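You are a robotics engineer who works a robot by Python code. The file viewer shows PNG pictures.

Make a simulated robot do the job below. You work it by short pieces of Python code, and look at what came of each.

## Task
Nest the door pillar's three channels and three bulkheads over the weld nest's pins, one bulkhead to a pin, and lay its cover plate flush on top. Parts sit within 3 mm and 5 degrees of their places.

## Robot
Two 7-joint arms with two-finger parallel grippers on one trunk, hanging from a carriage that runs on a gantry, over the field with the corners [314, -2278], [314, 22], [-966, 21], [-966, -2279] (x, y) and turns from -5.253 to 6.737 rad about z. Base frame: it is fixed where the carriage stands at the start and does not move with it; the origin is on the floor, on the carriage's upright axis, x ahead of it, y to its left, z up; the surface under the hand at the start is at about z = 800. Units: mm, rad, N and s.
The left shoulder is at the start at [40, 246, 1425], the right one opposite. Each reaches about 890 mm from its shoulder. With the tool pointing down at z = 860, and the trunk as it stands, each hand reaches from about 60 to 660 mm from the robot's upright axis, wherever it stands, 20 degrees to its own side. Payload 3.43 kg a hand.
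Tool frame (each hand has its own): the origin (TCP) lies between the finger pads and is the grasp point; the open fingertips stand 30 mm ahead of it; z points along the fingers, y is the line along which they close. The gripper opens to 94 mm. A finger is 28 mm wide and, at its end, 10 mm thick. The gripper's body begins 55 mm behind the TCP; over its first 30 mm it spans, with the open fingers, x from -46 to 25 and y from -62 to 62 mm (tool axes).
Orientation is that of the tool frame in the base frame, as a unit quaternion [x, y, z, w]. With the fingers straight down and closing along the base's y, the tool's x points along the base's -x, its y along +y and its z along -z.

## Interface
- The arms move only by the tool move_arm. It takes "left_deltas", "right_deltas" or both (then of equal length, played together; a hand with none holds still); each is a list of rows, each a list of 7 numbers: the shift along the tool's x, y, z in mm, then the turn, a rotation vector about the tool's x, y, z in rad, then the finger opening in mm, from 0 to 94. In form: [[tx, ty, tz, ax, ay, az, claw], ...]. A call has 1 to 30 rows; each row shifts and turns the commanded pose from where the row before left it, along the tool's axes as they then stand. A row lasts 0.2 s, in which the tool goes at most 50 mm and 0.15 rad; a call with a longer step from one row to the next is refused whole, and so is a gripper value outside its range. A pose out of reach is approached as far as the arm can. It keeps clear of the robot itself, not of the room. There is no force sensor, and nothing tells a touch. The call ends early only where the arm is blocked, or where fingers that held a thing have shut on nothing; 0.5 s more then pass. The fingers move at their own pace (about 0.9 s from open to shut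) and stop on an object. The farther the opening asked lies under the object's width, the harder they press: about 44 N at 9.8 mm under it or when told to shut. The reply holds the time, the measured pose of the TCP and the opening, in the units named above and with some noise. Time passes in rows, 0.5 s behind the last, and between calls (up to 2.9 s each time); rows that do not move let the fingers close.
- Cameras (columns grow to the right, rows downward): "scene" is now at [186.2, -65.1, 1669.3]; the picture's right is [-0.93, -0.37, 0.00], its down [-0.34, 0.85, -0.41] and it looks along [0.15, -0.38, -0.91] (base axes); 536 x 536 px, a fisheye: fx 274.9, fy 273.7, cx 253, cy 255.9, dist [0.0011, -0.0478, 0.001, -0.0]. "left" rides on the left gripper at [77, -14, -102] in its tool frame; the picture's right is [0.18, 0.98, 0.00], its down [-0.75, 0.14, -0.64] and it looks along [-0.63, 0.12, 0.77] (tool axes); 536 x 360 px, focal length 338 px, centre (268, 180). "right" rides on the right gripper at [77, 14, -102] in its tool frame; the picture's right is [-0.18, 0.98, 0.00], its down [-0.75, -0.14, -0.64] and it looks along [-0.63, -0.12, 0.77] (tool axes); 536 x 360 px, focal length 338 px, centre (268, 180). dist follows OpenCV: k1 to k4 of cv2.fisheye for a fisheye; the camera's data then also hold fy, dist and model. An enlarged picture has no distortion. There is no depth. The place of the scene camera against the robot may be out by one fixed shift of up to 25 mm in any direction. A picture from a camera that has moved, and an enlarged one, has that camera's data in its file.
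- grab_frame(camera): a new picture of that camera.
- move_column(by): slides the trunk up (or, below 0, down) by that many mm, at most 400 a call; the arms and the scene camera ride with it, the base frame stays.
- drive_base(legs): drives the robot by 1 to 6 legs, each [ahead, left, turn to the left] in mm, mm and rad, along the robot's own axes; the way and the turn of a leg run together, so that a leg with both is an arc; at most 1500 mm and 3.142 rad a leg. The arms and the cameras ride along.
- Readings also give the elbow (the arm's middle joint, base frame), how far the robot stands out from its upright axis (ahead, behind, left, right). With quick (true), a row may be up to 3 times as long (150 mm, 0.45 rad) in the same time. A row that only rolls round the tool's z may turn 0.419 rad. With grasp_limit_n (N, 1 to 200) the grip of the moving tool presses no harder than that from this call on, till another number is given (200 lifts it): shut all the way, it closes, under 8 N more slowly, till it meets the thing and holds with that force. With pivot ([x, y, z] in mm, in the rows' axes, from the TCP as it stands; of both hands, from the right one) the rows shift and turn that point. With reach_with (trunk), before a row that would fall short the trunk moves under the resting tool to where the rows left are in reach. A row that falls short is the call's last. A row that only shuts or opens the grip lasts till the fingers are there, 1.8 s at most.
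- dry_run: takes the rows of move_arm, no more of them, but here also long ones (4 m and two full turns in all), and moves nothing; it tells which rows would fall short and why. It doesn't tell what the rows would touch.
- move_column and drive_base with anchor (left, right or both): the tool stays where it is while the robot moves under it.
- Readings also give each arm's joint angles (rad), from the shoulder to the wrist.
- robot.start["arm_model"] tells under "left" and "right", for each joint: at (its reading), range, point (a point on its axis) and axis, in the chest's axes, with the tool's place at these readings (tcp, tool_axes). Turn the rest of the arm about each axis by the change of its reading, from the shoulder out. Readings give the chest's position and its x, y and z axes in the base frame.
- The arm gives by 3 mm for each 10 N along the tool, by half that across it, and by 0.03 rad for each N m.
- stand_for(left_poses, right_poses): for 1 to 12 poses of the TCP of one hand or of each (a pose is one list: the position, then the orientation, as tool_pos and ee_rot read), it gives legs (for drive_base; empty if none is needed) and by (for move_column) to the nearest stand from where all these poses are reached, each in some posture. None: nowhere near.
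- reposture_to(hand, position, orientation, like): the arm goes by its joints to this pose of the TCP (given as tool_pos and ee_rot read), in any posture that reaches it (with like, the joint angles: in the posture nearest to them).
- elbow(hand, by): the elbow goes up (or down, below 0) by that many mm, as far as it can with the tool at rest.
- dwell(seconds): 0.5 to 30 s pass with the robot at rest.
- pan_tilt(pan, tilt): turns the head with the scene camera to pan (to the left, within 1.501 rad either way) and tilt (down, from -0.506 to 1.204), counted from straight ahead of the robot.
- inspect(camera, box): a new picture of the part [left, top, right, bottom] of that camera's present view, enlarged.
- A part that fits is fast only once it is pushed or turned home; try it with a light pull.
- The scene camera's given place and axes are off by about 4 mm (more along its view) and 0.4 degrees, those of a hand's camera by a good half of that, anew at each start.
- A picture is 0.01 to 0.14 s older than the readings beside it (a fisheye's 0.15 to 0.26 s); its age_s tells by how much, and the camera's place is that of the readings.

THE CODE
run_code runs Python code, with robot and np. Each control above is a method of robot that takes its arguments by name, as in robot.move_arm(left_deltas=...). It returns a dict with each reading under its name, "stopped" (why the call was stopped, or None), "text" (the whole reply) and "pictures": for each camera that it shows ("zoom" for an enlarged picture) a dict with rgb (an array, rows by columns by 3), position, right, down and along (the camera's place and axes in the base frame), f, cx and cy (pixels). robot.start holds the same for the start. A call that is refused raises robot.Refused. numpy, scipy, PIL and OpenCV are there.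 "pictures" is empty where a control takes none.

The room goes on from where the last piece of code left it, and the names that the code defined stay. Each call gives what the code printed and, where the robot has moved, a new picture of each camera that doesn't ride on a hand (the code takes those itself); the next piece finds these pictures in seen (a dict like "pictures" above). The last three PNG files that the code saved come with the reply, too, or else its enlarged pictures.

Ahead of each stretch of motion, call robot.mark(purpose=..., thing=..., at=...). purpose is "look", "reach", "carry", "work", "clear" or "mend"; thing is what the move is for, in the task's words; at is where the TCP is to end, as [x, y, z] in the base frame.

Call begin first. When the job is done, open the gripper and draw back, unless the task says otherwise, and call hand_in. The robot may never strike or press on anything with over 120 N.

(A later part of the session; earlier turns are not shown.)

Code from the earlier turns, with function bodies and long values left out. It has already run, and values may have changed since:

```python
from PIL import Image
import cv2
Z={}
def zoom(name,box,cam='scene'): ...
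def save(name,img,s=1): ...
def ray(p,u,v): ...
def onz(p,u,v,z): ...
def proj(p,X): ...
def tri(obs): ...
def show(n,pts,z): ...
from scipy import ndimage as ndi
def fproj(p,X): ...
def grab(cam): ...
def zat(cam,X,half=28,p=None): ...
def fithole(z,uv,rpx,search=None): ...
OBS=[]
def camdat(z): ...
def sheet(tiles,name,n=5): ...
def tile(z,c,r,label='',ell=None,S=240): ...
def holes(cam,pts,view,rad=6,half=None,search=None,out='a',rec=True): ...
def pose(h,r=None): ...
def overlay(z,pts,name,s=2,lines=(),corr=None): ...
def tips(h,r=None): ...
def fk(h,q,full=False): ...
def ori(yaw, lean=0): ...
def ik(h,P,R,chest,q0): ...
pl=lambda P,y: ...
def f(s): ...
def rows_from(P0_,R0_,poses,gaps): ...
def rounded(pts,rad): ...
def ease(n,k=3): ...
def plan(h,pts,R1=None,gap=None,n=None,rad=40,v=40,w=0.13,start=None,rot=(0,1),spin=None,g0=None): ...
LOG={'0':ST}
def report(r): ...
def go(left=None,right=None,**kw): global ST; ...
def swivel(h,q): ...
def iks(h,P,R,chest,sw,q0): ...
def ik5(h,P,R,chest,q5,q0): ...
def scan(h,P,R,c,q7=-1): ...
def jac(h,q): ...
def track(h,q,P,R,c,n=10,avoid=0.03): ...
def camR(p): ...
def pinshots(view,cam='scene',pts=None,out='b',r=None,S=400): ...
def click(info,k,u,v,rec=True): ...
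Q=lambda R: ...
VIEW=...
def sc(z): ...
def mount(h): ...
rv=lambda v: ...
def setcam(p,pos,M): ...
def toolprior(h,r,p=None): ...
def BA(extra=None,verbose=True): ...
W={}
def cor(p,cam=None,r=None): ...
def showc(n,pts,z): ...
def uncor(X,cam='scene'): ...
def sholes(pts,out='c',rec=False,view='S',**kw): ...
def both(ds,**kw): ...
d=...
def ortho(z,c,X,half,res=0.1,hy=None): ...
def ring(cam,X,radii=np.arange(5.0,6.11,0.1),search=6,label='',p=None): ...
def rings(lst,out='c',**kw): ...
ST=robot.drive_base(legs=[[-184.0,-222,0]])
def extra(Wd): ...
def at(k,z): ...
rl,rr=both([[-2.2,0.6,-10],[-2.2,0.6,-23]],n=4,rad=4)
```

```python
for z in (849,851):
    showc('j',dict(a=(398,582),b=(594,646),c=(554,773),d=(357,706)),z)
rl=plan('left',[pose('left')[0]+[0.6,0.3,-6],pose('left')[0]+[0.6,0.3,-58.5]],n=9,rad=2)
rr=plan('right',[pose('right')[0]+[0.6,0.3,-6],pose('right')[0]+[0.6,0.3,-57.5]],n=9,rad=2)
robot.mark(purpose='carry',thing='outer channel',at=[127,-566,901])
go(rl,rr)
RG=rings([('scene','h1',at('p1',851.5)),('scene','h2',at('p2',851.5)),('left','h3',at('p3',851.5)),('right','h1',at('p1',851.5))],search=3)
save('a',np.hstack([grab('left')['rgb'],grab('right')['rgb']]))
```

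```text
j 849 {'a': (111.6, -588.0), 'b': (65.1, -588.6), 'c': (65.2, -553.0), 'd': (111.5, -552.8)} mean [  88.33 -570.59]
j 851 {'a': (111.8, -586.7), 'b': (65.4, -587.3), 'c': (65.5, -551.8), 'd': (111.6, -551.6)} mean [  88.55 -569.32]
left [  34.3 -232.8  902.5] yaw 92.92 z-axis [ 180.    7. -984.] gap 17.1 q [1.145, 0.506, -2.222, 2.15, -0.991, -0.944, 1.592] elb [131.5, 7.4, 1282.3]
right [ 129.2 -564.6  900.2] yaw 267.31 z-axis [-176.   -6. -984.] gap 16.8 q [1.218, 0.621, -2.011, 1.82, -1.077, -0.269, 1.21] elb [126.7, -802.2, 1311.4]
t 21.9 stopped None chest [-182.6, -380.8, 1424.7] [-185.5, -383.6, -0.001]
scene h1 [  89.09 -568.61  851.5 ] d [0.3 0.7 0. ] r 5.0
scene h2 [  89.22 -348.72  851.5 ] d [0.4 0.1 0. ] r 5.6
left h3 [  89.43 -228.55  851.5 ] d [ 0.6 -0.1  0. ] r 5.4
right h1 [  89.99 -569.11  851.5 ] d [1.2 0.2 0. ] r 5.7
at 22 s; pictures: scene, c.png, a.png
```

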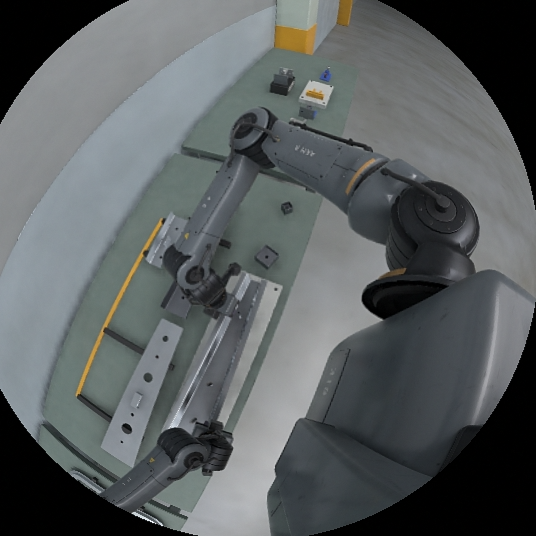

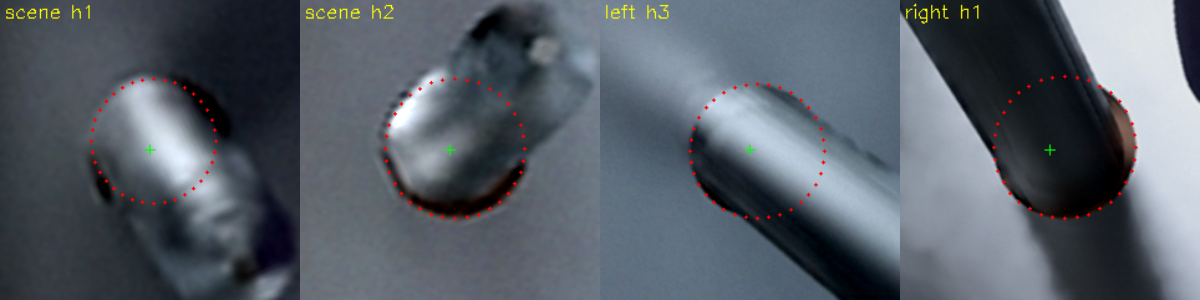

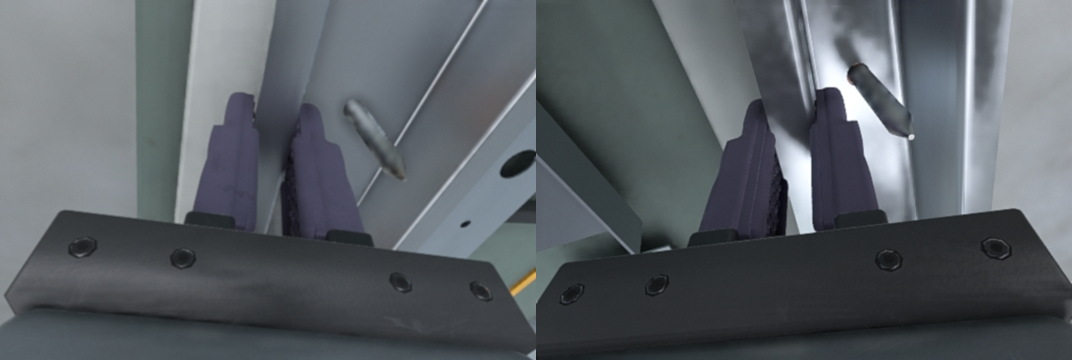

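```python
VIEW['L7']=('left',ST);VIEW['R7']=('right',ST)
def onx(p,u,v,x):
    d=ray(p,u,v); return p['position']+d*(x-p['position'][0])/d[0]
ca=cor(Z['a']);print('mid tab',onz(ca,628/2,549/2,821),onx(ca,634/2,511/2,284),onx(ca,673/2,426/2,284))
cb=cor(Z['tipright']);print('short tab',onz(cb,867/2,738/2,821),onx(cb,866/2,671/2,424.5),onx(cb,920/2,565/2,424.5))
showc('a',dict(mc1=(356,942),mc2=(545,1008),mc3=(759,162),mc4=(822,179)),821)
showc('a',dict(sc1=(329,276),sc2=(460,314),sc3=(180,614),sc4=(294,653)),821)
for z in (852,856,860): showc('a',dict(m1=(342,892),m2=(565,972),m3=(756,97),m4=(852,124)),z)
for z in (848,852,856): showc('a',dict(m1=(318,219),m2=(495,273),m3=(164,566),m4=(306,610)),z)
bmc=showc('i',dict(a=(327,565),b=(556,495),c=(629,750),d=(397,823)),834)
PL=pinshots('L7','left',dict(p3=uncor(W['p3'],'left')),out='a');PR=pinshots('R7','right',dict(p1=uncor(W['p1'],'right')),out='b')
PS=pinshots('S7','scene',dict(p1=uncor(W['p1']),p2=uncor(W['p2'])),out='c')
save('a',np.hstack([np.array(Image.open(n+'.png')) for n in 'abc']))
import os;os.remove('b.png');os.remove('c.png')
```

```text
mid tab [ 284.02 -725.18  821.  ] [ 284.   -719.35  852.82] [ 284.   -775.44  844.89]
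short tab [ 424.18 -695.27  821.  ] [ 424.5  -694.54  847.64] [ 424.5  -732.05  847.13]
a 821 {'mc1': (322.7, -500.4), 'mc2': (242.8, -500.9), 'mc3': (298.8, -961.3), 'mc4': (268.3, -962.2)} mean [ 283.16 -731.19]
a 821 {'sc1': (460.5, -819.9), 'sc2': (397.0, -821.4), 'sc3': (450.2, -620.7), 'sc4': (397.6, -620.4)} mean [ 426.33 -720.62]
a 852 {'m1': (330.5, -502.6), 'm2': (238.5, -501.9), 'm3': (307.7, -965.6), 'm4': (262.0, -966.1)} mean [ 284.68 -734.04]
a 856 {'m1': (329.7, -500.4), 'm2': (238.2, -499.7), 'm3': (307.0, -961.1), 'm4': (261.6, -961.6)} mean [ 284.15 -730.68]
a 860 {'m1': (329.0, -498.1), 'm2': (237.9, -497.5), 'm3': (306.4, -956.6), 'm4': (261.2, -957.1)} mean [ 283.63 -727.31]
a 848 {'m1': (468.3, -824.6), 'm2': (383.8, -824.7), 'm3': (457.1, -622.4), 'm4': (394.0, -624.0)} mean [ 425.79 -723.92]
a 852 {'m1': (466.8, -820.8), 'm2': (382.7, -820.9), 'm3': (455.8, -619.6), 'm4': (392.9, -621.2)} mean [ 424.57 -720.62]
a 856 {'m1': (465.4, -817.0), 'm2': (381.7, -817.1), 'm3': (454.4, -616.8), 'm4': (391.9, -618.4)} mean [ 423.35 -717.33]
i 834 {'a': (152.2, -66.4), 'b': (116.1, -94.3), 'c': (88.5, -58.1), 'd': (124.3, -30.4)} mean [120.27 -62.32]
at 22 s; pictures: a.png
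```

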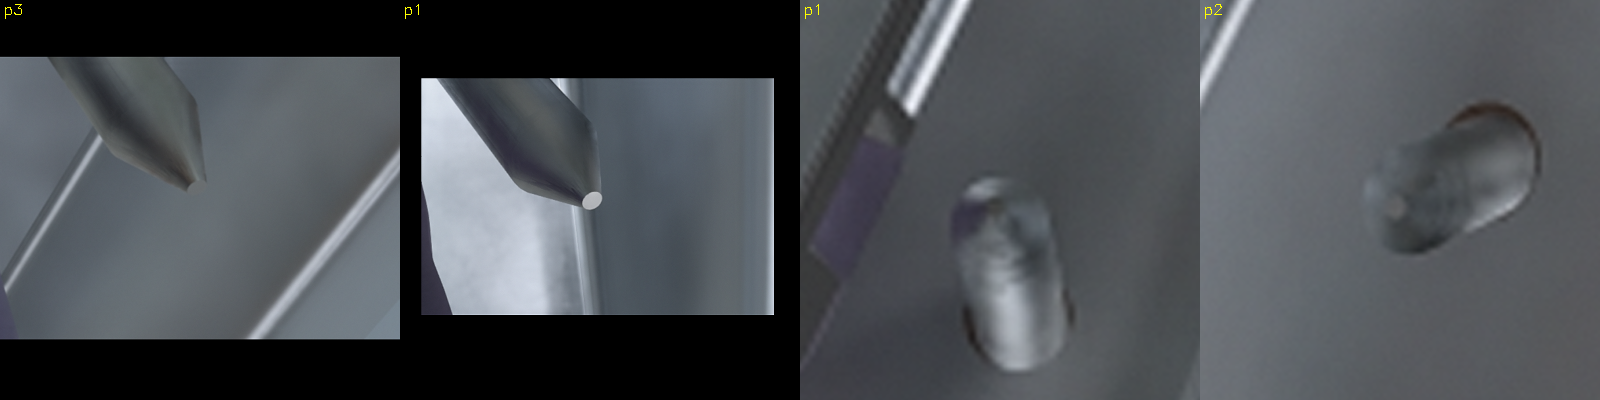

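```python
click(PL,'p3',198,189);click(PR,'p1',192,200);click(PS,'p2',597,208)
Pl,Rl=pose('left');Pr,Rr=pose('right')
rl=plan('left',[Pl-Rl[:,2]*70,[120.3,-62.4,965]],ori(127.7),70,n=15,rad=25,rot=(0.25,1))
rr=plan('right',[Pr-Rr[:,2]*70,[284,-738,940]],ori(270),26,n=15,rad=25,rot=(0.2,1))
for r_ in rl[:5]: r_[6]=26
t=robot.dry_run(left_deltas=rl,right_deltas=rr)['text'];print(t)
if t.startswith('every'):
    robot.mark(purpose='clear',thing='outer channel',at=(Pr-Rr[:,2]*70).tolist())
    go([[0,0,0,0,0,0,26]],[[0,0,0,0,0,0,26]])
    robot.mark(purpose='reach',thing='middle channel',at=[284,-738,855])
    go(rl,rr);LOG['8']=ST;VIEW['L8']=('left',ST);VIEW['R8']=('right',ST)
    _=holes('left',dict(bm=W['bm']),'L8',search=2,out='c')
    _=holes('right',dict(m2=W['m2'],m3=W['m3']),'R8',search=2,out='c')
    L8=grab('left');R8=grab('right');save('a',L8['rgb'],2);save('b',R8['rgb'],2)
```

```text
every row is in reach
left [  35.  -233.   900.7] yaw 93.41 z-axis [ 172.    8. -985.] gap 25.9 q [1.143, 0.508, -2.217, 2.145, -0.988, -0.932, 1.592] elb [131.2, 4.9, 1280.7]
right [ 128.8 -563.5  901.3] yaw 267.31 z-axis [-176.   -6. -984.] gap 26.2 q [1.216, 0.621, -2.011, 1.82, -1.075, -0.271, 1.21] elb [126.7, -804.1, 1310.7]
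t 23.1 stopped None chest [-181.0, -381.2, 1424.6] [-185.5, -383.6, -0.001]
left [120.8 -62.5 963.1] yaw 127.94 z-axis [   -7.    -1. -1000.] gap 70.4 q [1.368, 1.145, -2.068, 2.121, -1.007, -0.403, 1.541] elb [17.1, 156.5, 1375.6]
right [ 283.7 -738.7  939.8] yaw 269.92 z-axis [   -1.     4. -1000.] gap 26.2 q [1.389, 0.874, -2.021, 1.511, -0.974, -0.079, 0.639] elb [90.9, -868.1, 1367.1]
t 26.6 stopped None chest [-181.1, -381.2, 1424.9] [-185.5, -383.6, -0.001]
left bm [121.8  -62.67 818.45] dia 11.1 11.5 sd 0.09 fr 1.00
right m2 [ 287.21 -679.76  821.02] dia 9.7 11.3 sd 0.09 fr 0.90
right m3 [ 285.33 -576.31  821.06] dia 11.1 18.8 sd 1.63 fr 0.76
at 27 s; pictures: scene, c.png, a.png, b.png
```

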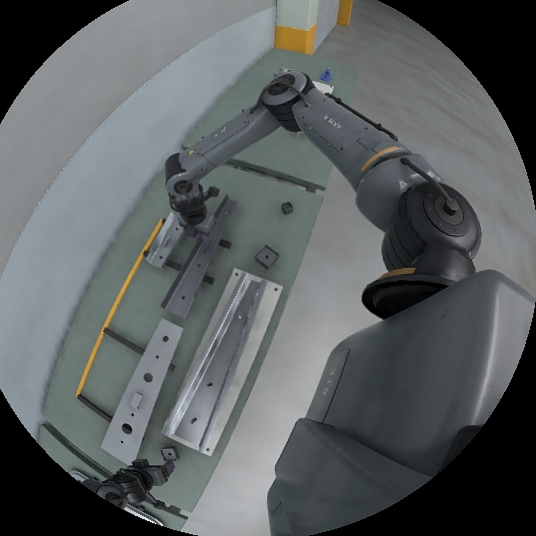

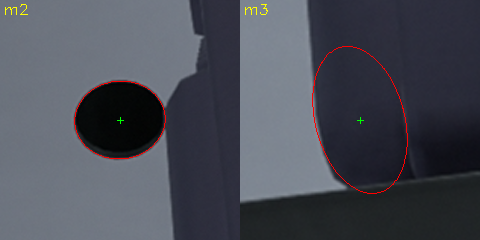

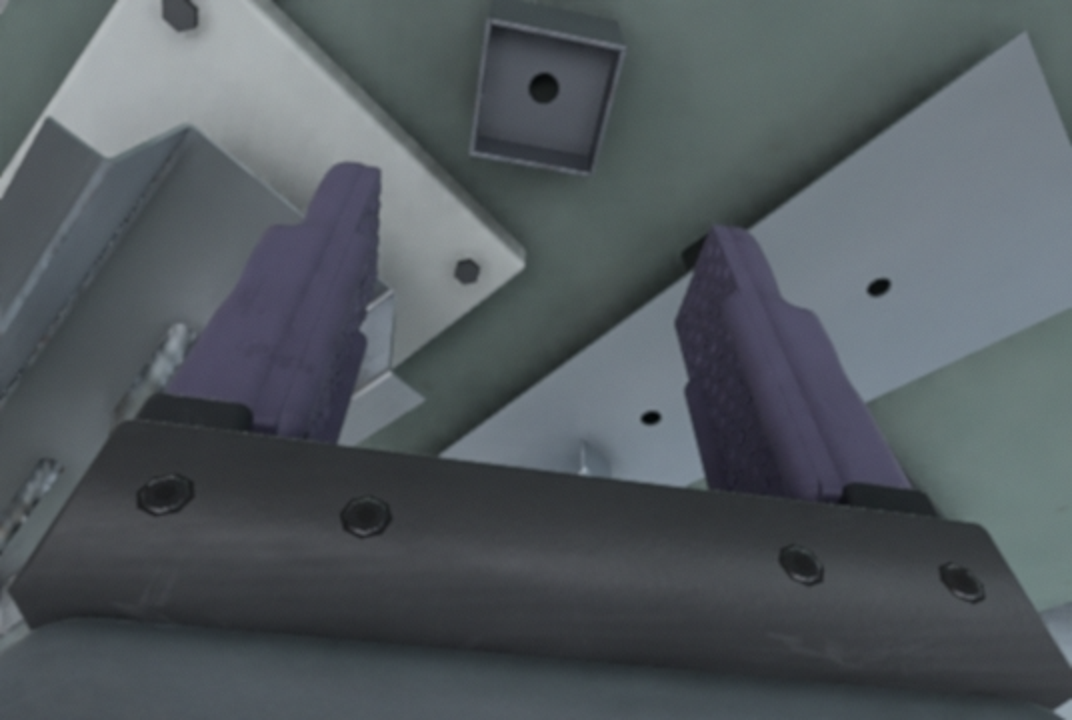

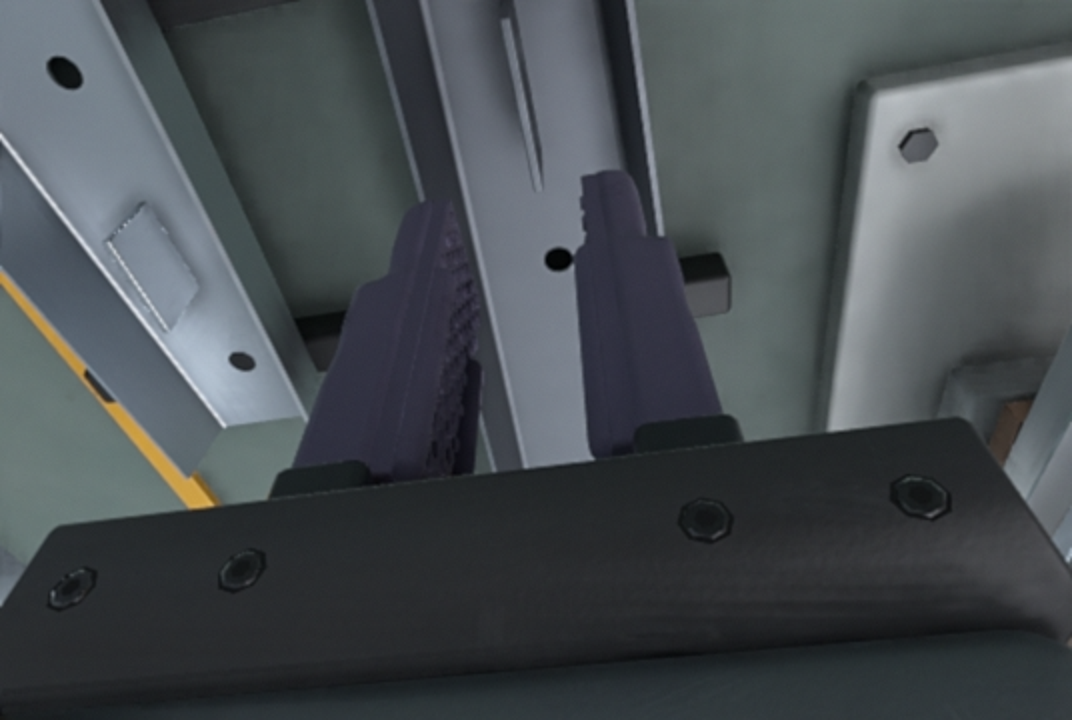

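```python
OBS[:]=[o for o in OBS if not(o['view']=='R8' and o['name']=='m3')]
_=holes('left',dict(c2=W['c2'],c3=W['c3']),'L8',search=2,out='c')
_=holes('right',dict(s1=W['s1'],s2=W['s2']),'R8',search=2,out='c')
_=sholes({k:W[k] for k in('m1','m2','m3','s2')},search=2,rec=True,view='S8',out='c')
BA(extra)
c8=cor(R8,'right')
print('mid tab top',tri([(c8,538/2,191/2),(cor(Z['a']),634/2,511/2)]),tri([(c8,506/2,19/2),(cor(Z['a']),673/2,426/2)]))
print('short tab',[onx(c8,u/2,v/2,423.3) for u,v in ((144,202),(200,287),(168,331),(108,241))])
save('a',zat('right',[284,-745,840],70)['rgb'],2)
save('b',zat('scene',uncor([284,-745,840]),30)['rgb'],2)
```

```text
left c2 [ 280.05 -128.36  821.16] dia 7.8 11.2 sd 0.08 fr 1.00
left c3 [279.95  -8.58 820.99] dia 7.8 11.6 sd 0.10 fr 1.00
right s1 [ 428.23 -776.48  821.18] dia 8.7 13.5 sd 0.10 fr 1.00
right s2 [ 428.58 -655.39  820.97] dia 8.0 12.3 sd 0.08 fr 1.00
m1 [ 284.47 -899.95  821.1 ] d [0.55 1.64 0.  ] dia 9.6 11.4 sd 0.13 fr 1.00
m2 [ 284.5  -679.12  821.02] d [0.49 1.37 0.  ] dia 10.4 11.6 sd 0.10 fr 1.00
m3 [ 284.46 -558.79  821.06] d [0.43 1.16 0.  ] dia 9.9 11.0 sd 0.09 fr 1.00
s2 [ 424.87 -654.03  820.97] d [0.39 1.29 0.  ] dia 10.0 11.9 sd 0.09 fr 1.00
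cost 86.8344777816659 111
scene [ -7.92   7.81 -11.99  -6.54  -2.08  -2.34] [0.95 0.36 0.61 0.69 0.9  0.37]
left [ 1.06 -1.2  -1.34  0.16 -0.62  0.69] [0.31 0.27 0.56 1.53 1.41 0.97]
right [-2.04  1.67  1.7  -3.94  1.55 -2.89] [0.32 0.2  0.58 1.23 1.06 0.96]
[13.77 47.92 29.89]
bl [  88.36 -792.98  817.07] [0.24 0.55 0.99]
bm [120.83 -62.67 818.01] [0.22 0.22 0.82]
c1 [ 279.27 -348.68  821.07] [0.19 0.19 0.61]
c2 [ 279.32 -128.47  821.11] [0.19 0.19 0.6 ]
c3 [279.32  -8.36 821.07] [0.2  0.18 0.58]
h1 [ 434.45 -348.75  821.18] [0.18 0.18 0.56]
h2 [ 434.6  -128.48  820.95] [0.21 0.21 0.63]
h3 [434.46  -8.31 821.01] [0.2  0.19 0.6 ]
m1 [ 284.18 -898.93  821.49] [0.22 0.3  0.63]
m2 [ 284.26 -678.66  821.49] [0.2  0.2  0.59]
m3 [ 284.27 -558.6   821.5 ] [0.2  0.22 0.62]
p1 [  89.29 -568.81  910.84] [0.24 0.24 0.59]
p2 [  89.18 -348.55  910.85] [0.25 0.24 0.6 ]
p3 [  89.17 -228.4   910.68] [0.23 0.23 0.6 ]
s1 [ 424.36 -773.91  821.42] [0.21 0.24 0.6 ]
s2 [ 424.39 -653.77  821.43] [0.21 0.2  0.6 ]
res S1 scene m2 [-0.22  0.45]
res R2 right Rt2 [-0.01 -0.44]
res R0 scene Rt1 [0.12 0.53]
res R2 scene Rt0 [ 0.37 -0.52]
res S7 scene p2 [ 0.07 -0.51]
R0 [ 0.16 -0.    0.14 -0.1  -0.38  0.11]
R1 [-0.05  0.07  0.06  0.18  0.16 -0.3 ]
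L2 [-0.33 -0.21  0.23 -0.51  0.5   0.4 ]
R2 [ 0.2   0.52  0.03  0.46 -0.24 -0.09]
L0 [-0.07  0.04 -0.04  0.03  0.01 -0.04]
L3 [ 0.12  0.29 -0.1   0.14 -0.19 -0.17]
R3 [ 0.13 -0.14 -0.09 -0.06 -0.1   0.06]
L5 [ 0.31  0.05 -0.09  0.13 -0.58  0.09]
L7 [ 0.04 -0.12  0.13  0.02 -0.07 -0.07]
R7 [-0.05 -0.02  0.01  0.   -0.    0.01]
L8 [-0.25 -0.1  -0.1  -0.1   0.55 -0.06]
R8 [-0.26 -0.23 -0.18 -0.26  0.54 -0.25]
mid tab top (array([ 284.77, -720.71,  849.02]), array([0.06, 0.06])) (array([ 283.96, -769.82,  849.04]), array([0.28, 0.28]))
short tab [array([ 423.3 , -729.7 ,  823.73]), array([ 423.3 , -691.95,  821.76]), array([ 423.3 , -692.87,  850.68]), array([ 423.3 , -729.58,  850.13])]
at 27 s; pictures: c.png, a.png, b.png
```

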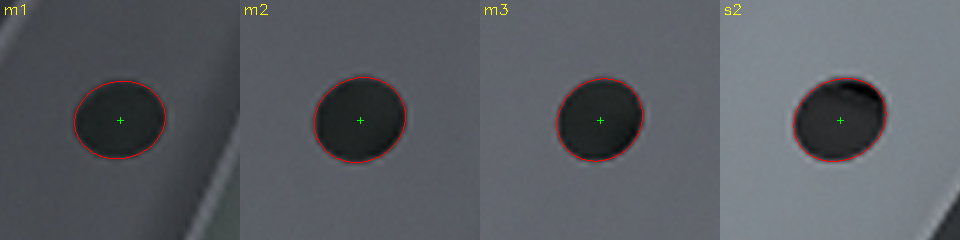

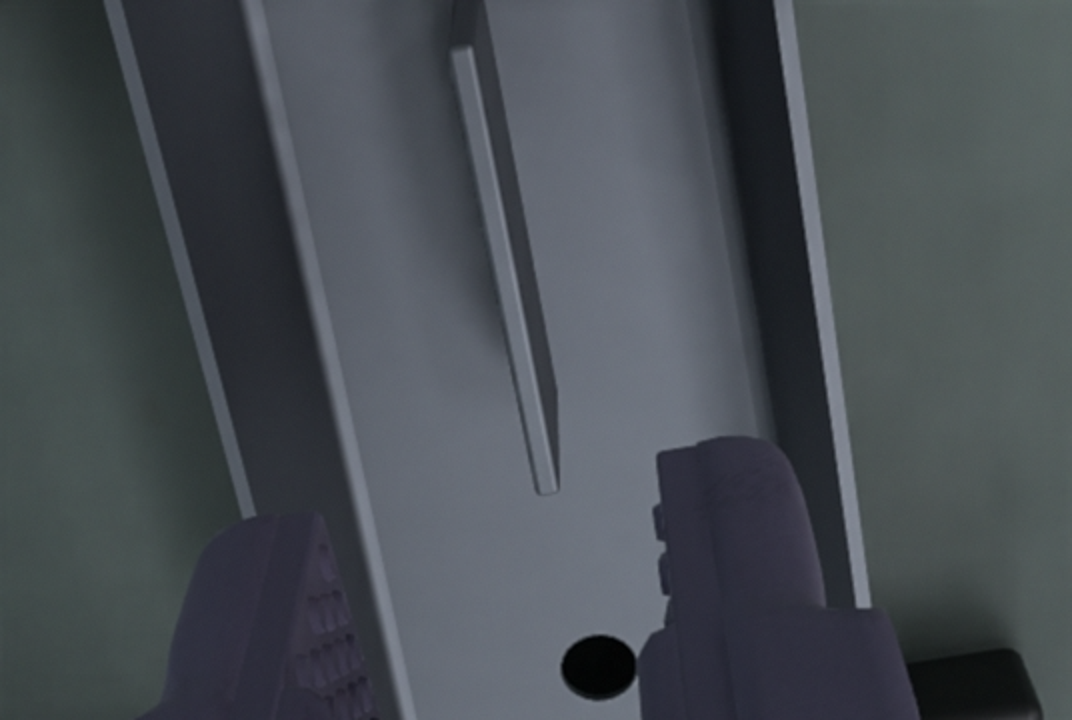

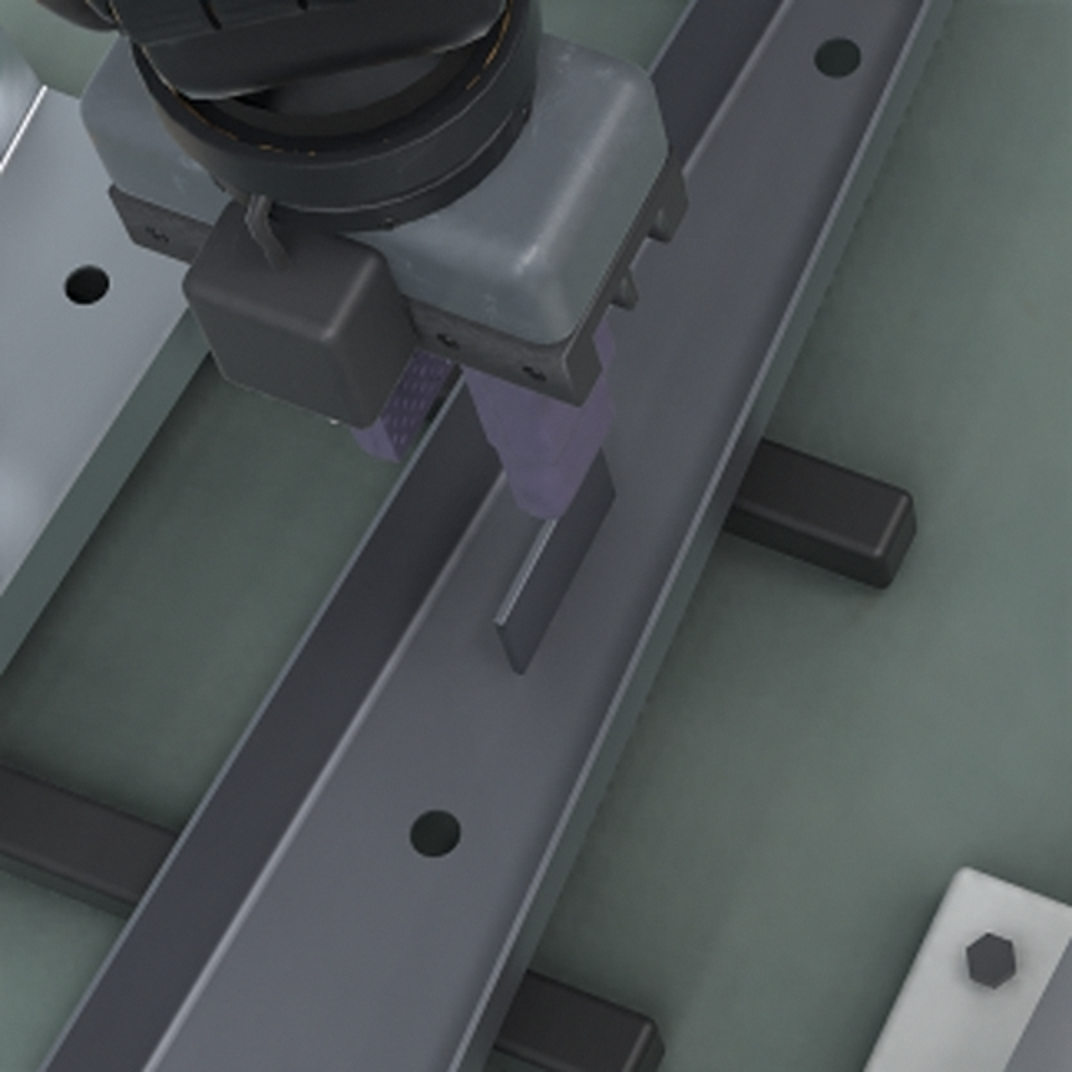

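```python
G=np.array([284.3,-735,855.])
robot.mark(purpose='reach',thing='middle channel',at=G.tolist())
go(right=plan('right',[G],ori(270),18,n=6))
go(right=[[0,0,0,0,0,0,0]],grasp_limit_n=200);LOG['9']=ST
RG=rings([('scene',k,W[k]) for k in('m1','m2','m3')],search=3)
PG,RGm=pose('right');HM={k:RG['scene',k]['Y'] for k in('m1','m2','m3')}
R9=grab('right');save('a',R9['rgb'],2)
```

```text
left [121.  -62.5 963.1] yaw 127.94 z-axis [   -7.    -1. -1000.] gap 70.4 q [1.367, 1.143, -2.07, 2.119, -1.005, -0.403, 1.539] elb [17.8, 161.1, 1378.4]
right [ 285.3 -734.2  855.2] yaw 269.92 z-axis [   -1.     4. -1000.] gap 18.0 q [1.222, 0.733, -2.061, 1.272, -0.806, -0.047, 0.585] elb [107.2, -837.6, 1319.9]
t 28.2 stopped None chest [-182.2, -382.0, 1425.9] [-185.5, -383.6, -0.001]
left [120.9 -62.4 963.1] yaw 127.94 z-axis [   -7.    -1. -1000.] gap 70.4 q [1.367, 1.143, -2.07, 2.119, -1.005, -0.403, 1.539] elb [17.8, 161.1, 1378.4]
right [ 285.5 -735.3  853.7] yaw 270.00 z-axis [   -3.     3. -1000.] gap 2.8 q [1.222, 0.735, -2.061, 1.276, -0.806, -0.051, 0.585] elb [107.2, -837.6, 1319.9]
t 28.9 stopped None chest [-182.4, -382.0, 1425.9] [-185.5, -383.6, -0.001]
scene m1 [ 284.88 -898.53  821.49] d [0.7 0.4 0. ] r 5.7
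scene m2 [ 284.86 -678.36  821.49] d [0.6 0.3 0. ] r 5.7
scene m3 [ 284.77 -558.2   821.5 ] d [0.5 0.4 0. ] r 5.3
at 29 s; pictures: scene, c.png, a.png
```

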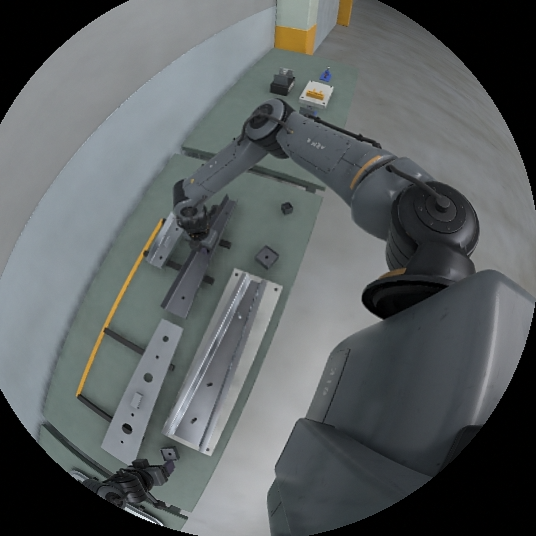

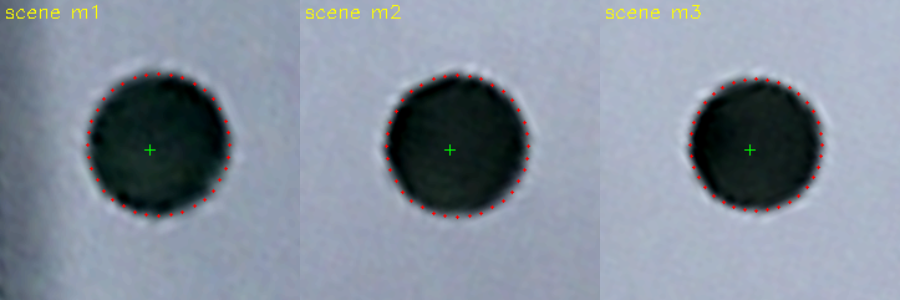

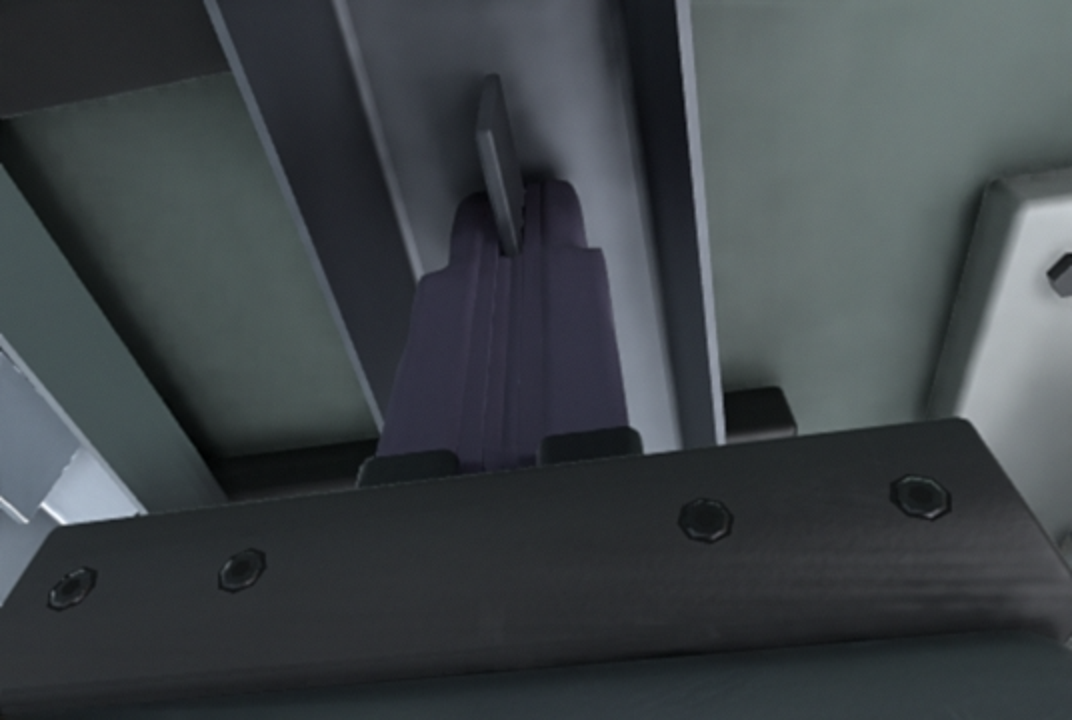

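```python
TG=PG+np.r_[(W['p2']-HM['m2'])[:2],0]
robot.mark(purpose='carry',thing='middle channel',at=[TG[0],TG[1],886])
go(right=plan('right',[PG+[0,0,55]],n=5))
R10=grab('right');save('a',np.hstack([R10['rgb'],np.clip(128+2*(R10['rgb'].astype(int)-R9['rgb']),0,255).astype(np.uint8)]))
RG=rings([('scene',k,HM[k]+[0,0,55]) for k in('m1','m2','m3')],search=6)
```

```text
left [120.4 -62.  963.1] yaw 127.94 z-axis [   -7.    -1. -1000.] gap 70.4 q [1.367, 1.143, -2.068, 2.119, -1.005, -0.403, 1.539] elb [17.8, 161.1, 1378.4]
right [ 284.  -733.4  909. ] yaw 270.00 z-axis [    1.    -1. -1000.] gap 2.6 q [1.323, 0.827, -2.025, 1.44, -0.916, -0.091, 0.621] elb [97.0, -859.3, 1350.0]
t 31.1 stopped None chest [-182.6, -381.8, 1425.9] [-185.5, -383.6, -0.001]
scene m1 [ 283.58 -898.43  876.49] d [-1.3  0.1  0. ] r 5.3
scene m2 [ 283.56 -678.26  876.49] d [-1.3  0.1  0. ] r 5.7
scene m3 [ 283.47 -558.2   876.5 ] d [-1.3  0.   0. ] r 5.3
at 31 s; pictures: scene, a.png, c.png
```

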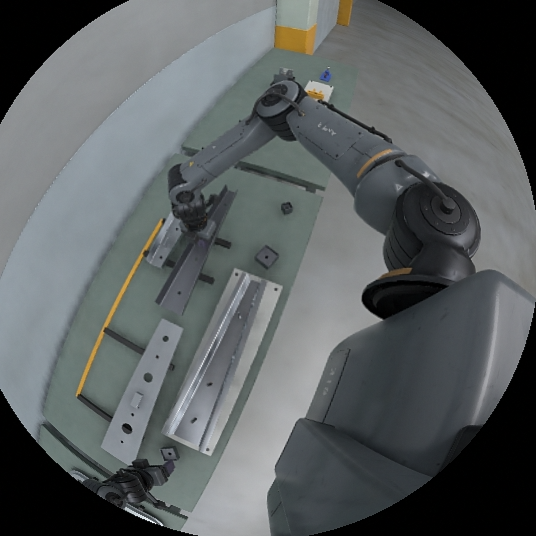

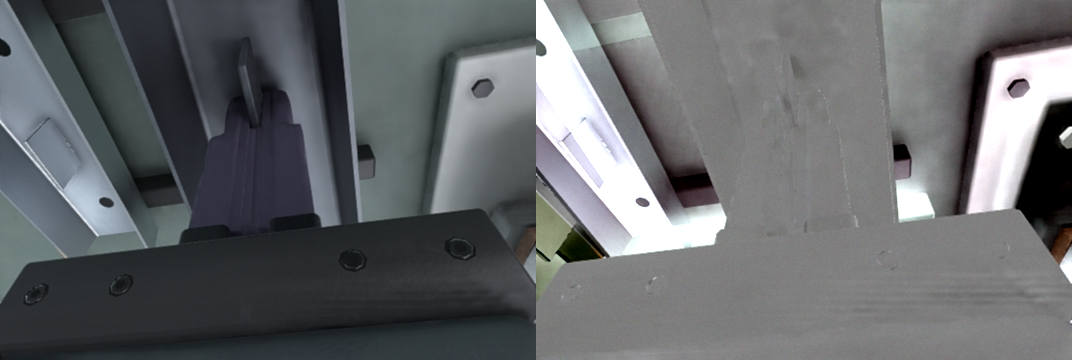

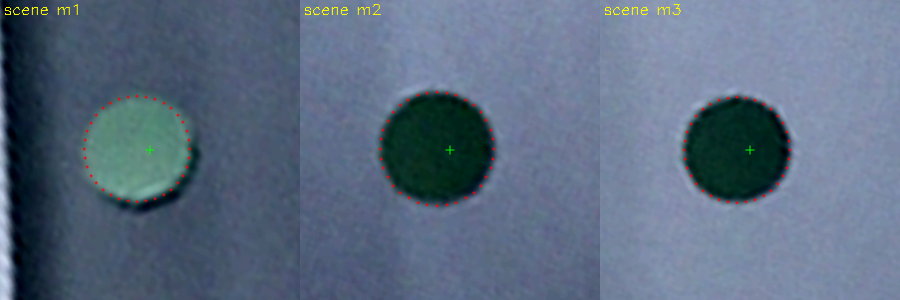

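```python
P,R=pose('right');d=np.r_[(W['p2']-RG['scene','m2']['Y'])[:2],0]
rr=plan('right',[P+d*0.25+[0,0,65],P+d*0.9+[0,0,65],P+d+[0,0,47]],ori(270),v=32,rad=40)
t=robot.dry_run(right_deltas=rr)['text'];print(t,len(rr))
if t.startswith('every'):
    go(right=rr)
    zf=pose('right')[0][2]-32.8
    RG=rings([('scene',k,at(p_,zf)) for k,p_ in(('m1','p1'),('m2','p2'),('m3','p3'))],search=6)
    R11=grab('right');save('a',np.hstack([R11['rgb'],np.clip(128+2*(R11['rgb'].astype(int)-R9['rgb']),0,255).astype(np.uint8)]))
    save('b',grab('left')['rgb'],2)
```

```text
every row is in reach 16
left [120.7 -62.3 963.2] yaw 127.94 z-axis [   -7.    -1. -1000.] gap 70.4 q [1.368, 1.143, -2.068, 2.121, -1.007, -0.403, 1.541] elb [17.8, 161.1, 1378.4]
right [  89.2 -404.1  956.2] yaw 270.24 z-axis [   -0.     3. -1000.] gap 2.6 q [1.293, 0.178, -1.997, 1.941, -1.215, -0.424, 1.74] elb [179.8, -659.6, 1318.5]
t 34.7 stopped None chest [-182.3, -381.8, 1424.0] [-185.5, -383.6, -0.001]
scene m1 [  91.99 -570.61  923.4 ] d [ 2.7 -1.8  0. ] r 5.7
scene m2 [  91.18 -350.15  923.4 ] d [ 2.  -1.6  0. ] r 5.9
scene m3 [  91.07 -229.7   923.4 ] d [ 1.9 -1.3  0. ] r 5.4
at 35 s; pictures: scene, c.png, a.png, b.png
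```

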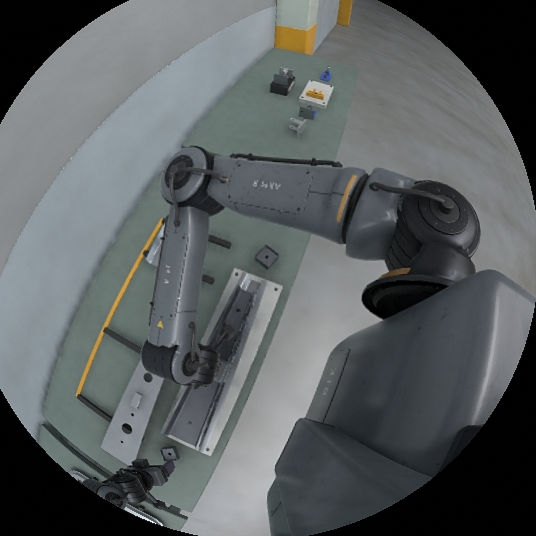

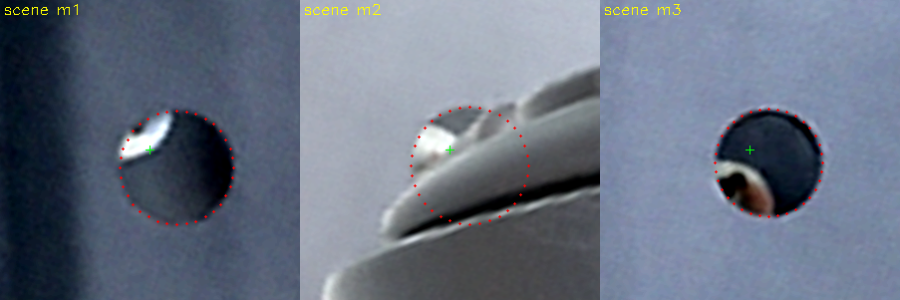

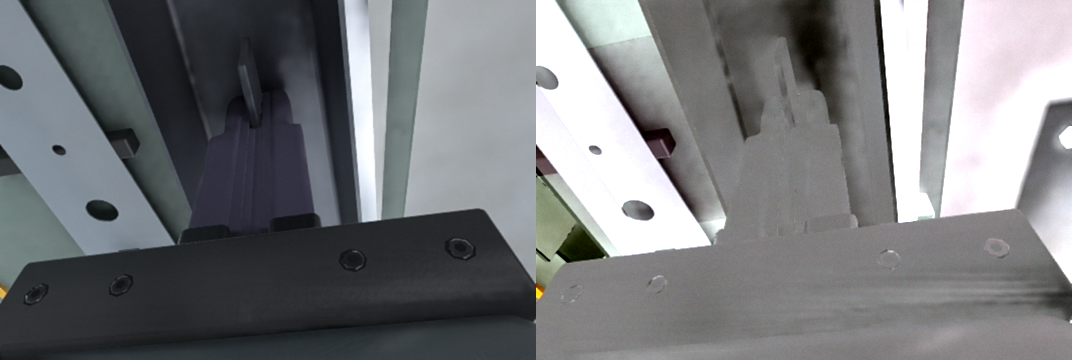

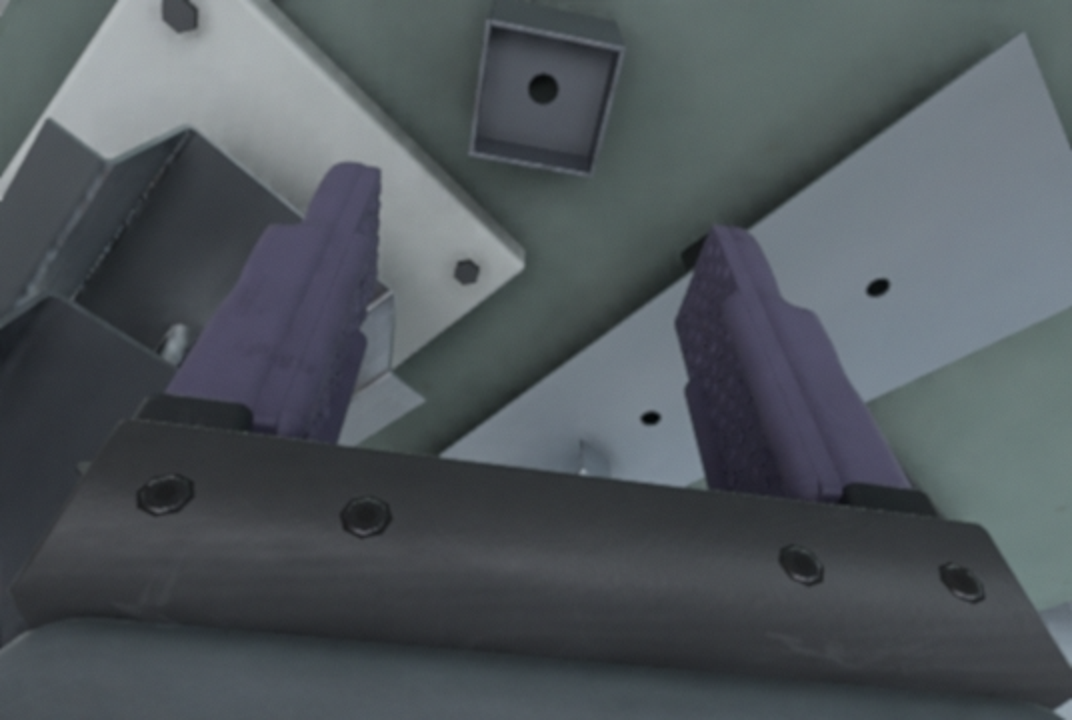

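```python
def nudge(h,dxy,dz,dyaw=0,n=4,first=0.45,drot=(0,0)):
    P,R=pose(h);d=np.r_[dxy,0]
    return plan(h,[P+d+[0,0,dz*first],P+d+[0,0,dz]],rv([drot[0],drot[1],dyaw])@R,n=n,rad=2,rot=(0,max(first,0.2)))
go(right=nudge('right',[-1.9,1.5],-17,-0.0023))
zf=pose('right')[0][2]-32.8
RG=rings([('scene',k,at(p_,zf)) for k,p_ in(('m1','p1'),('m2','p2'),('m3','p3'))],search=3,radii=np.arange(5.3,5.9,0.1))
```

```text
left [120.7 -62.4 963. ] yaw 127.94 z-axis [   -7.    -1. -1000.] gap 70.4 q [1.368, 1.143, -2.068, 2.119, -1.007, -0.403, 1.541] elb [16.3, 162.5, 1374.1]
right [  88.3 -403.4  940.4] yaw 269.84 z-axis [   -3.     6. -1000.] gap 2.6 q [1.26, 0.176, -2.014, 1.902, -1.183, -0.445, 1.709] elb [175.2, -658.0, 1312.6]
t 36.2 stopped None chest [-182.3, -381.9, 1424.0] [-185.5, -383.6, -0.001]
scene m1 [  87.39 -567.51  907.6 ] d [-1.9  1.3  0. ] r 5.7
scene m2 [  88.38 -347.25  907.6 ] d [-0.8  1.3  0. ] r 5.7
scene m3 [  89.07 -227.3   907.6 ] d [-0.1  1.1  0. ] r 5.3
at 36 s; pictures: scene, c.png
```

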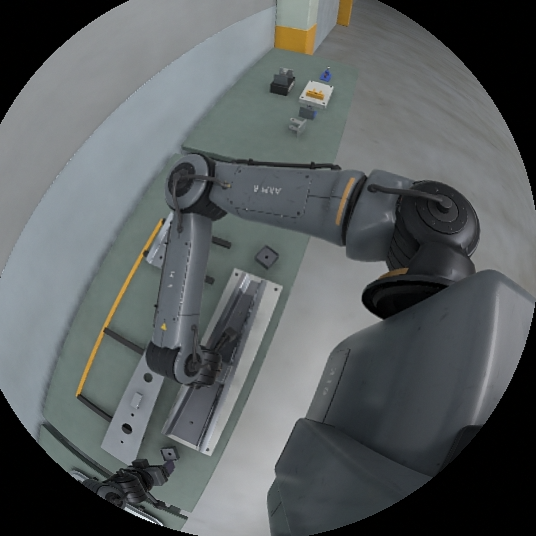

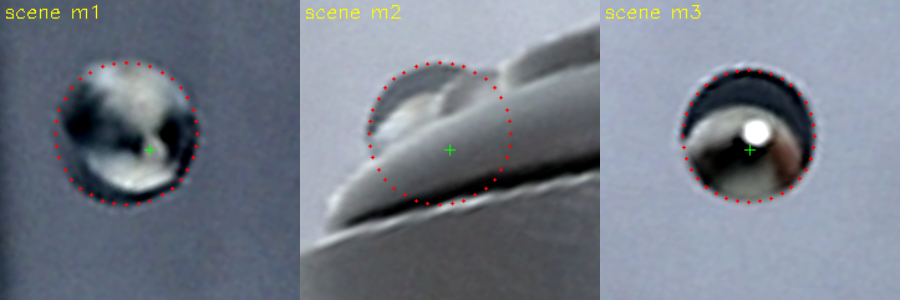

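```python
go(right=nudge('right',[0.7,-0.7],885-940.0,0.002,n=10,first=0.08))
R12=grab('right');save('a',np.hstack([R12['rgb'],np.clip(128+2*(R12['rgb'].astype(int)-R9['rgb']),0,255).astype(np.uint8)]))
RG=rings([('scene',k,at(p_,853)) for k,p_ in(('m1','p1'),('m3','p3'))],search=3,radii=np.arange(5.3,5.9,0.1))
za=zat('scene',uncor([89,-190,870]),28);zb=zat('scene',uncor([89,-630,870]),28);save('b',np.hstack([za['rgb'],zb['rgb']]))
```

```text
left [121.2 -62.8 963.1] yaw 127.94 z-axis [   -7.    -1. -1000.] gap 70.4 q [1.368, 1.143, -2.068, 2.119, -1.007, -0.403, 1.541] elb [17.4, 160.8, 1377.9]
right [  89.8 -405.   887. ] yaw 270.00 z-axis [   -3.     6. -1000.] gap 2.9 q [1.164, 0.159, -2.072, 1.754, -1.075, -0.492, 1.571] elb [163.8, -655.5, 1276.2]
t 38.5 stopped None chest [-182.0, -382.2, 1424.1] [-185.5, -383.6, -0.001]
scene m1 [  89.49 -568.71  853.  ] d [0.2 0.1 0. ] r 5.4
scene m3 [  89.57 -227.2   853.  ] d [0.4 1.2 0. ] r 5.5
at 38 s; pictures: scene, a.png, c.png, b.png
```

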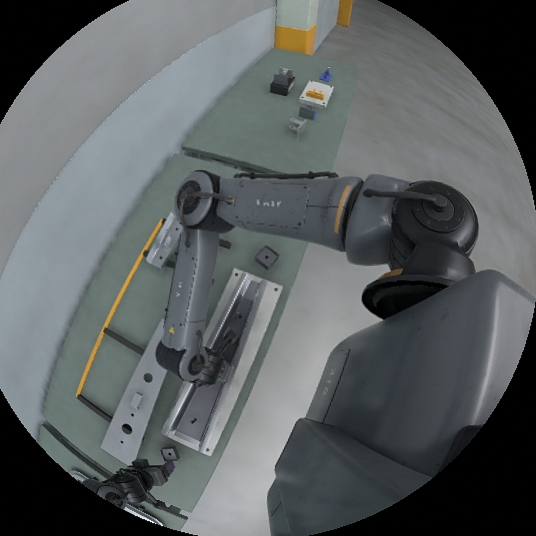

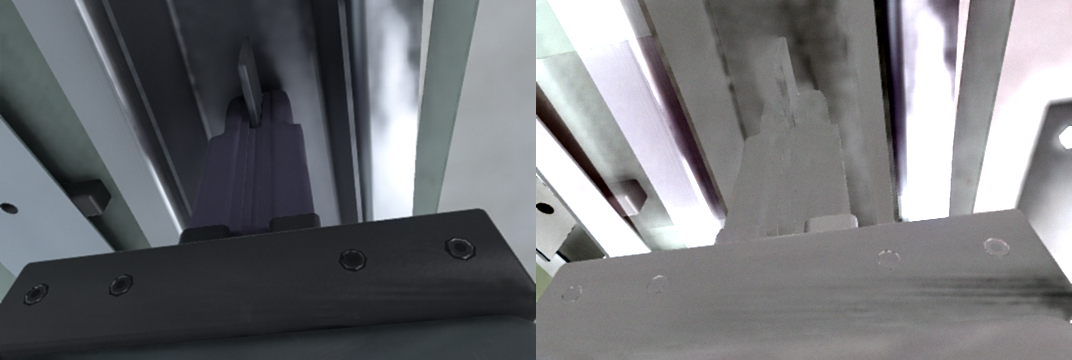

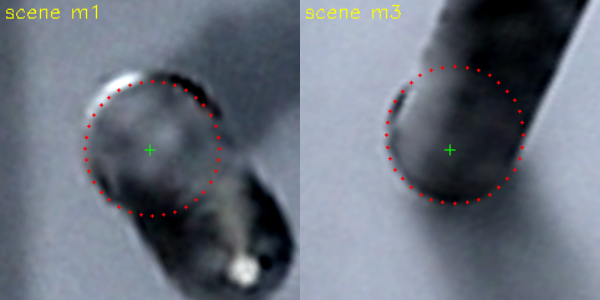

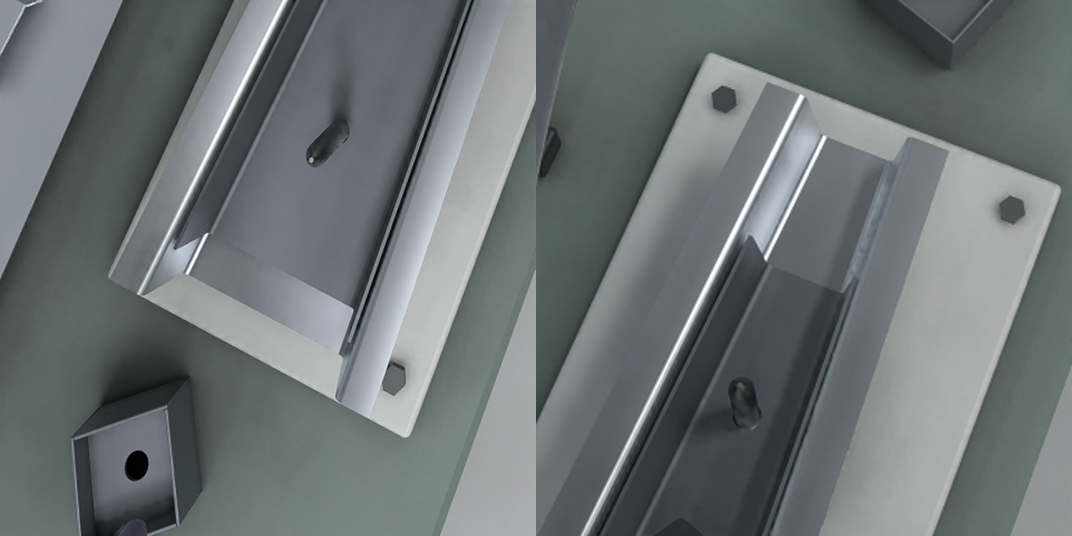

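```python
P,R=pose('right');G=np.array([424.0,-718,855.])
rr=plan('right',[P+[0,0,85],G+[-8,0,90],G+[0,0,45]],ori(270),18,v=42,rad=35)
t=robot.dry_run(right_deltas=rr+[[0,0,15,0,0,0,18]]*3+[[0,0,-40,0,0,0,18]]*2)['text'];print(t,len(rr))
q=np.array(ST['right_joint angles']);c=np.array(ST['chest position'])
for X,Rx in ((G+[0,0,85],ori(270)),(G,ori(270)),(G+[0,0,80],ori(270)),([260,-500,975],ori(360)),([89,-284,970],ori(90)),([89,-284,888],ori(90))):
    q,m,e=track('right',q,X,Rx,c);print(X,q,m,e)
```

```text
every row is in reach 16
[ 424. -718.  940.] [ 1.37  0.42 -2.1   0.75 -1.    0.29  0.47] 0.42101368925388405 0.006256820523296787
[ 424. -718.  855.] [ 1.13  0.15 -2.51  0.25 -0.67  0.69  0.67] 0.05715551520183704 0.027007457260134607
[ 424. -718.  935.] [ 1.34  0.41 -2.05  0.71 -1.02  0.26  0.43] 0.15541755275146096 0.002143656060764053
[260, -500, 975] [ 1.51  0.39 -2.08  1.67 -1.04 -0.11 -0.3 ] 0.4257157045727451 0.001553765894087821
[89, -284, 970] [ 1.47 -0.25 -2.1   1.68 -1.07 -0.15 -1.22] 0.14755618078559296 0.004026916042182423
[89, -284, 888] [ 1.22 -0.24 -2.15  1.45 -1.05 -0.28 -1.42] 0.1478456187648589 0.007049703706772895
at 38 s; pictures: scene
```

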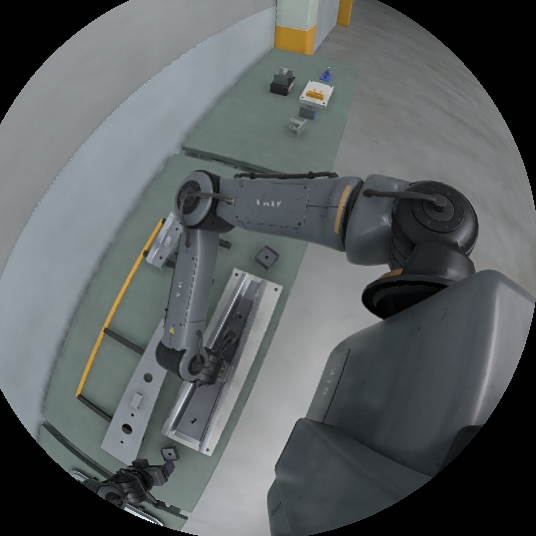

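```python
robot.mark(purpose='clear',thing='middle channel',at=(P+[0,0,85]).tolist())
go(right=[[0,0,0,0,0,0,18]])
robot.mark(purpose='reach',thing='short inner channel',at=G.tolist())
P,R=pose('right')
go(right=plan('right',[P+[0,0,85],G+[0,0,90],G+[0,0,45]],ori(270),18,v=42,rad=35))
RG=rings([('scene','s1',W['s1']),('scene','s2',W['s2']),('right','s2',W['s2'])],search=3)
R13=grab('right');R13['cam']='right';P,R=pose('right')
overlay(R13,[[424.4,-692.5,850],[424.4,-729.7,850],[P[0],P[1],850]],'a',corr=cor)
za=zat('scene',uncor([89,-380,870]),28);Z['midtab']=za;save('b',za['rgb'],2)
```

```text
left [120.9 -62.5 962.9] yaw 127.94 z-axis [   -7.    -1. -1000.] gap 70.4 q [1.368, 1.143, -2.068, 2.119, -1.007, -0.403, 1.541] elb [15.3, 161.3, 1375.2]
right [  88.9 -403.3  886.2] yaw 270.00 z-axis [   -3.     6. -1000.] gap 18.2 q [1.162, 0.155, -2.072, 1.751, -1.073, -0.494, 1.569] elb [161.1, -651.8, 1279.1]
t 39.3 stopped None chest [-182.1, -381.9, 1424.0] [-185.5, -383.6, -0.001]
left [121.2 -62.4 962.9] yaw 127.94 z-axis [   -7.    -1. -1000.] gap 70.4 q [1.401, 1.134, -2.112, 2.119, -0.99, -0.398, 1.546] elb [22.1, 160.7, 1380.2]
right [ 424.1 -718.2  899.8] yaw 270.16 z-axis [   -3.     6. -1000.] gap 18.2 q [1.279, 0.311, -2.217, 0.564, -0.89, 0.417, 0.494] elb [171.9, -709.1, 1315.2]
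t 43.0 stopped None chest [-182.1, -381.8, 1424.1] [-185.5, -383.6, -0.001]
scene s1 [ 424.56 -773.41  821.42] d [0.2 0.5 0. ] r 5.2
scene s2 [ 424.59 -653.27  821.43] d [0.2 0.5 0. ] r 5.6
right s2 [ 424.59 -653.77  821.43] d [0.2 0.  0. ] r 5.1
at 43 s; pictures: scene, c.png, a.png, b.png
```

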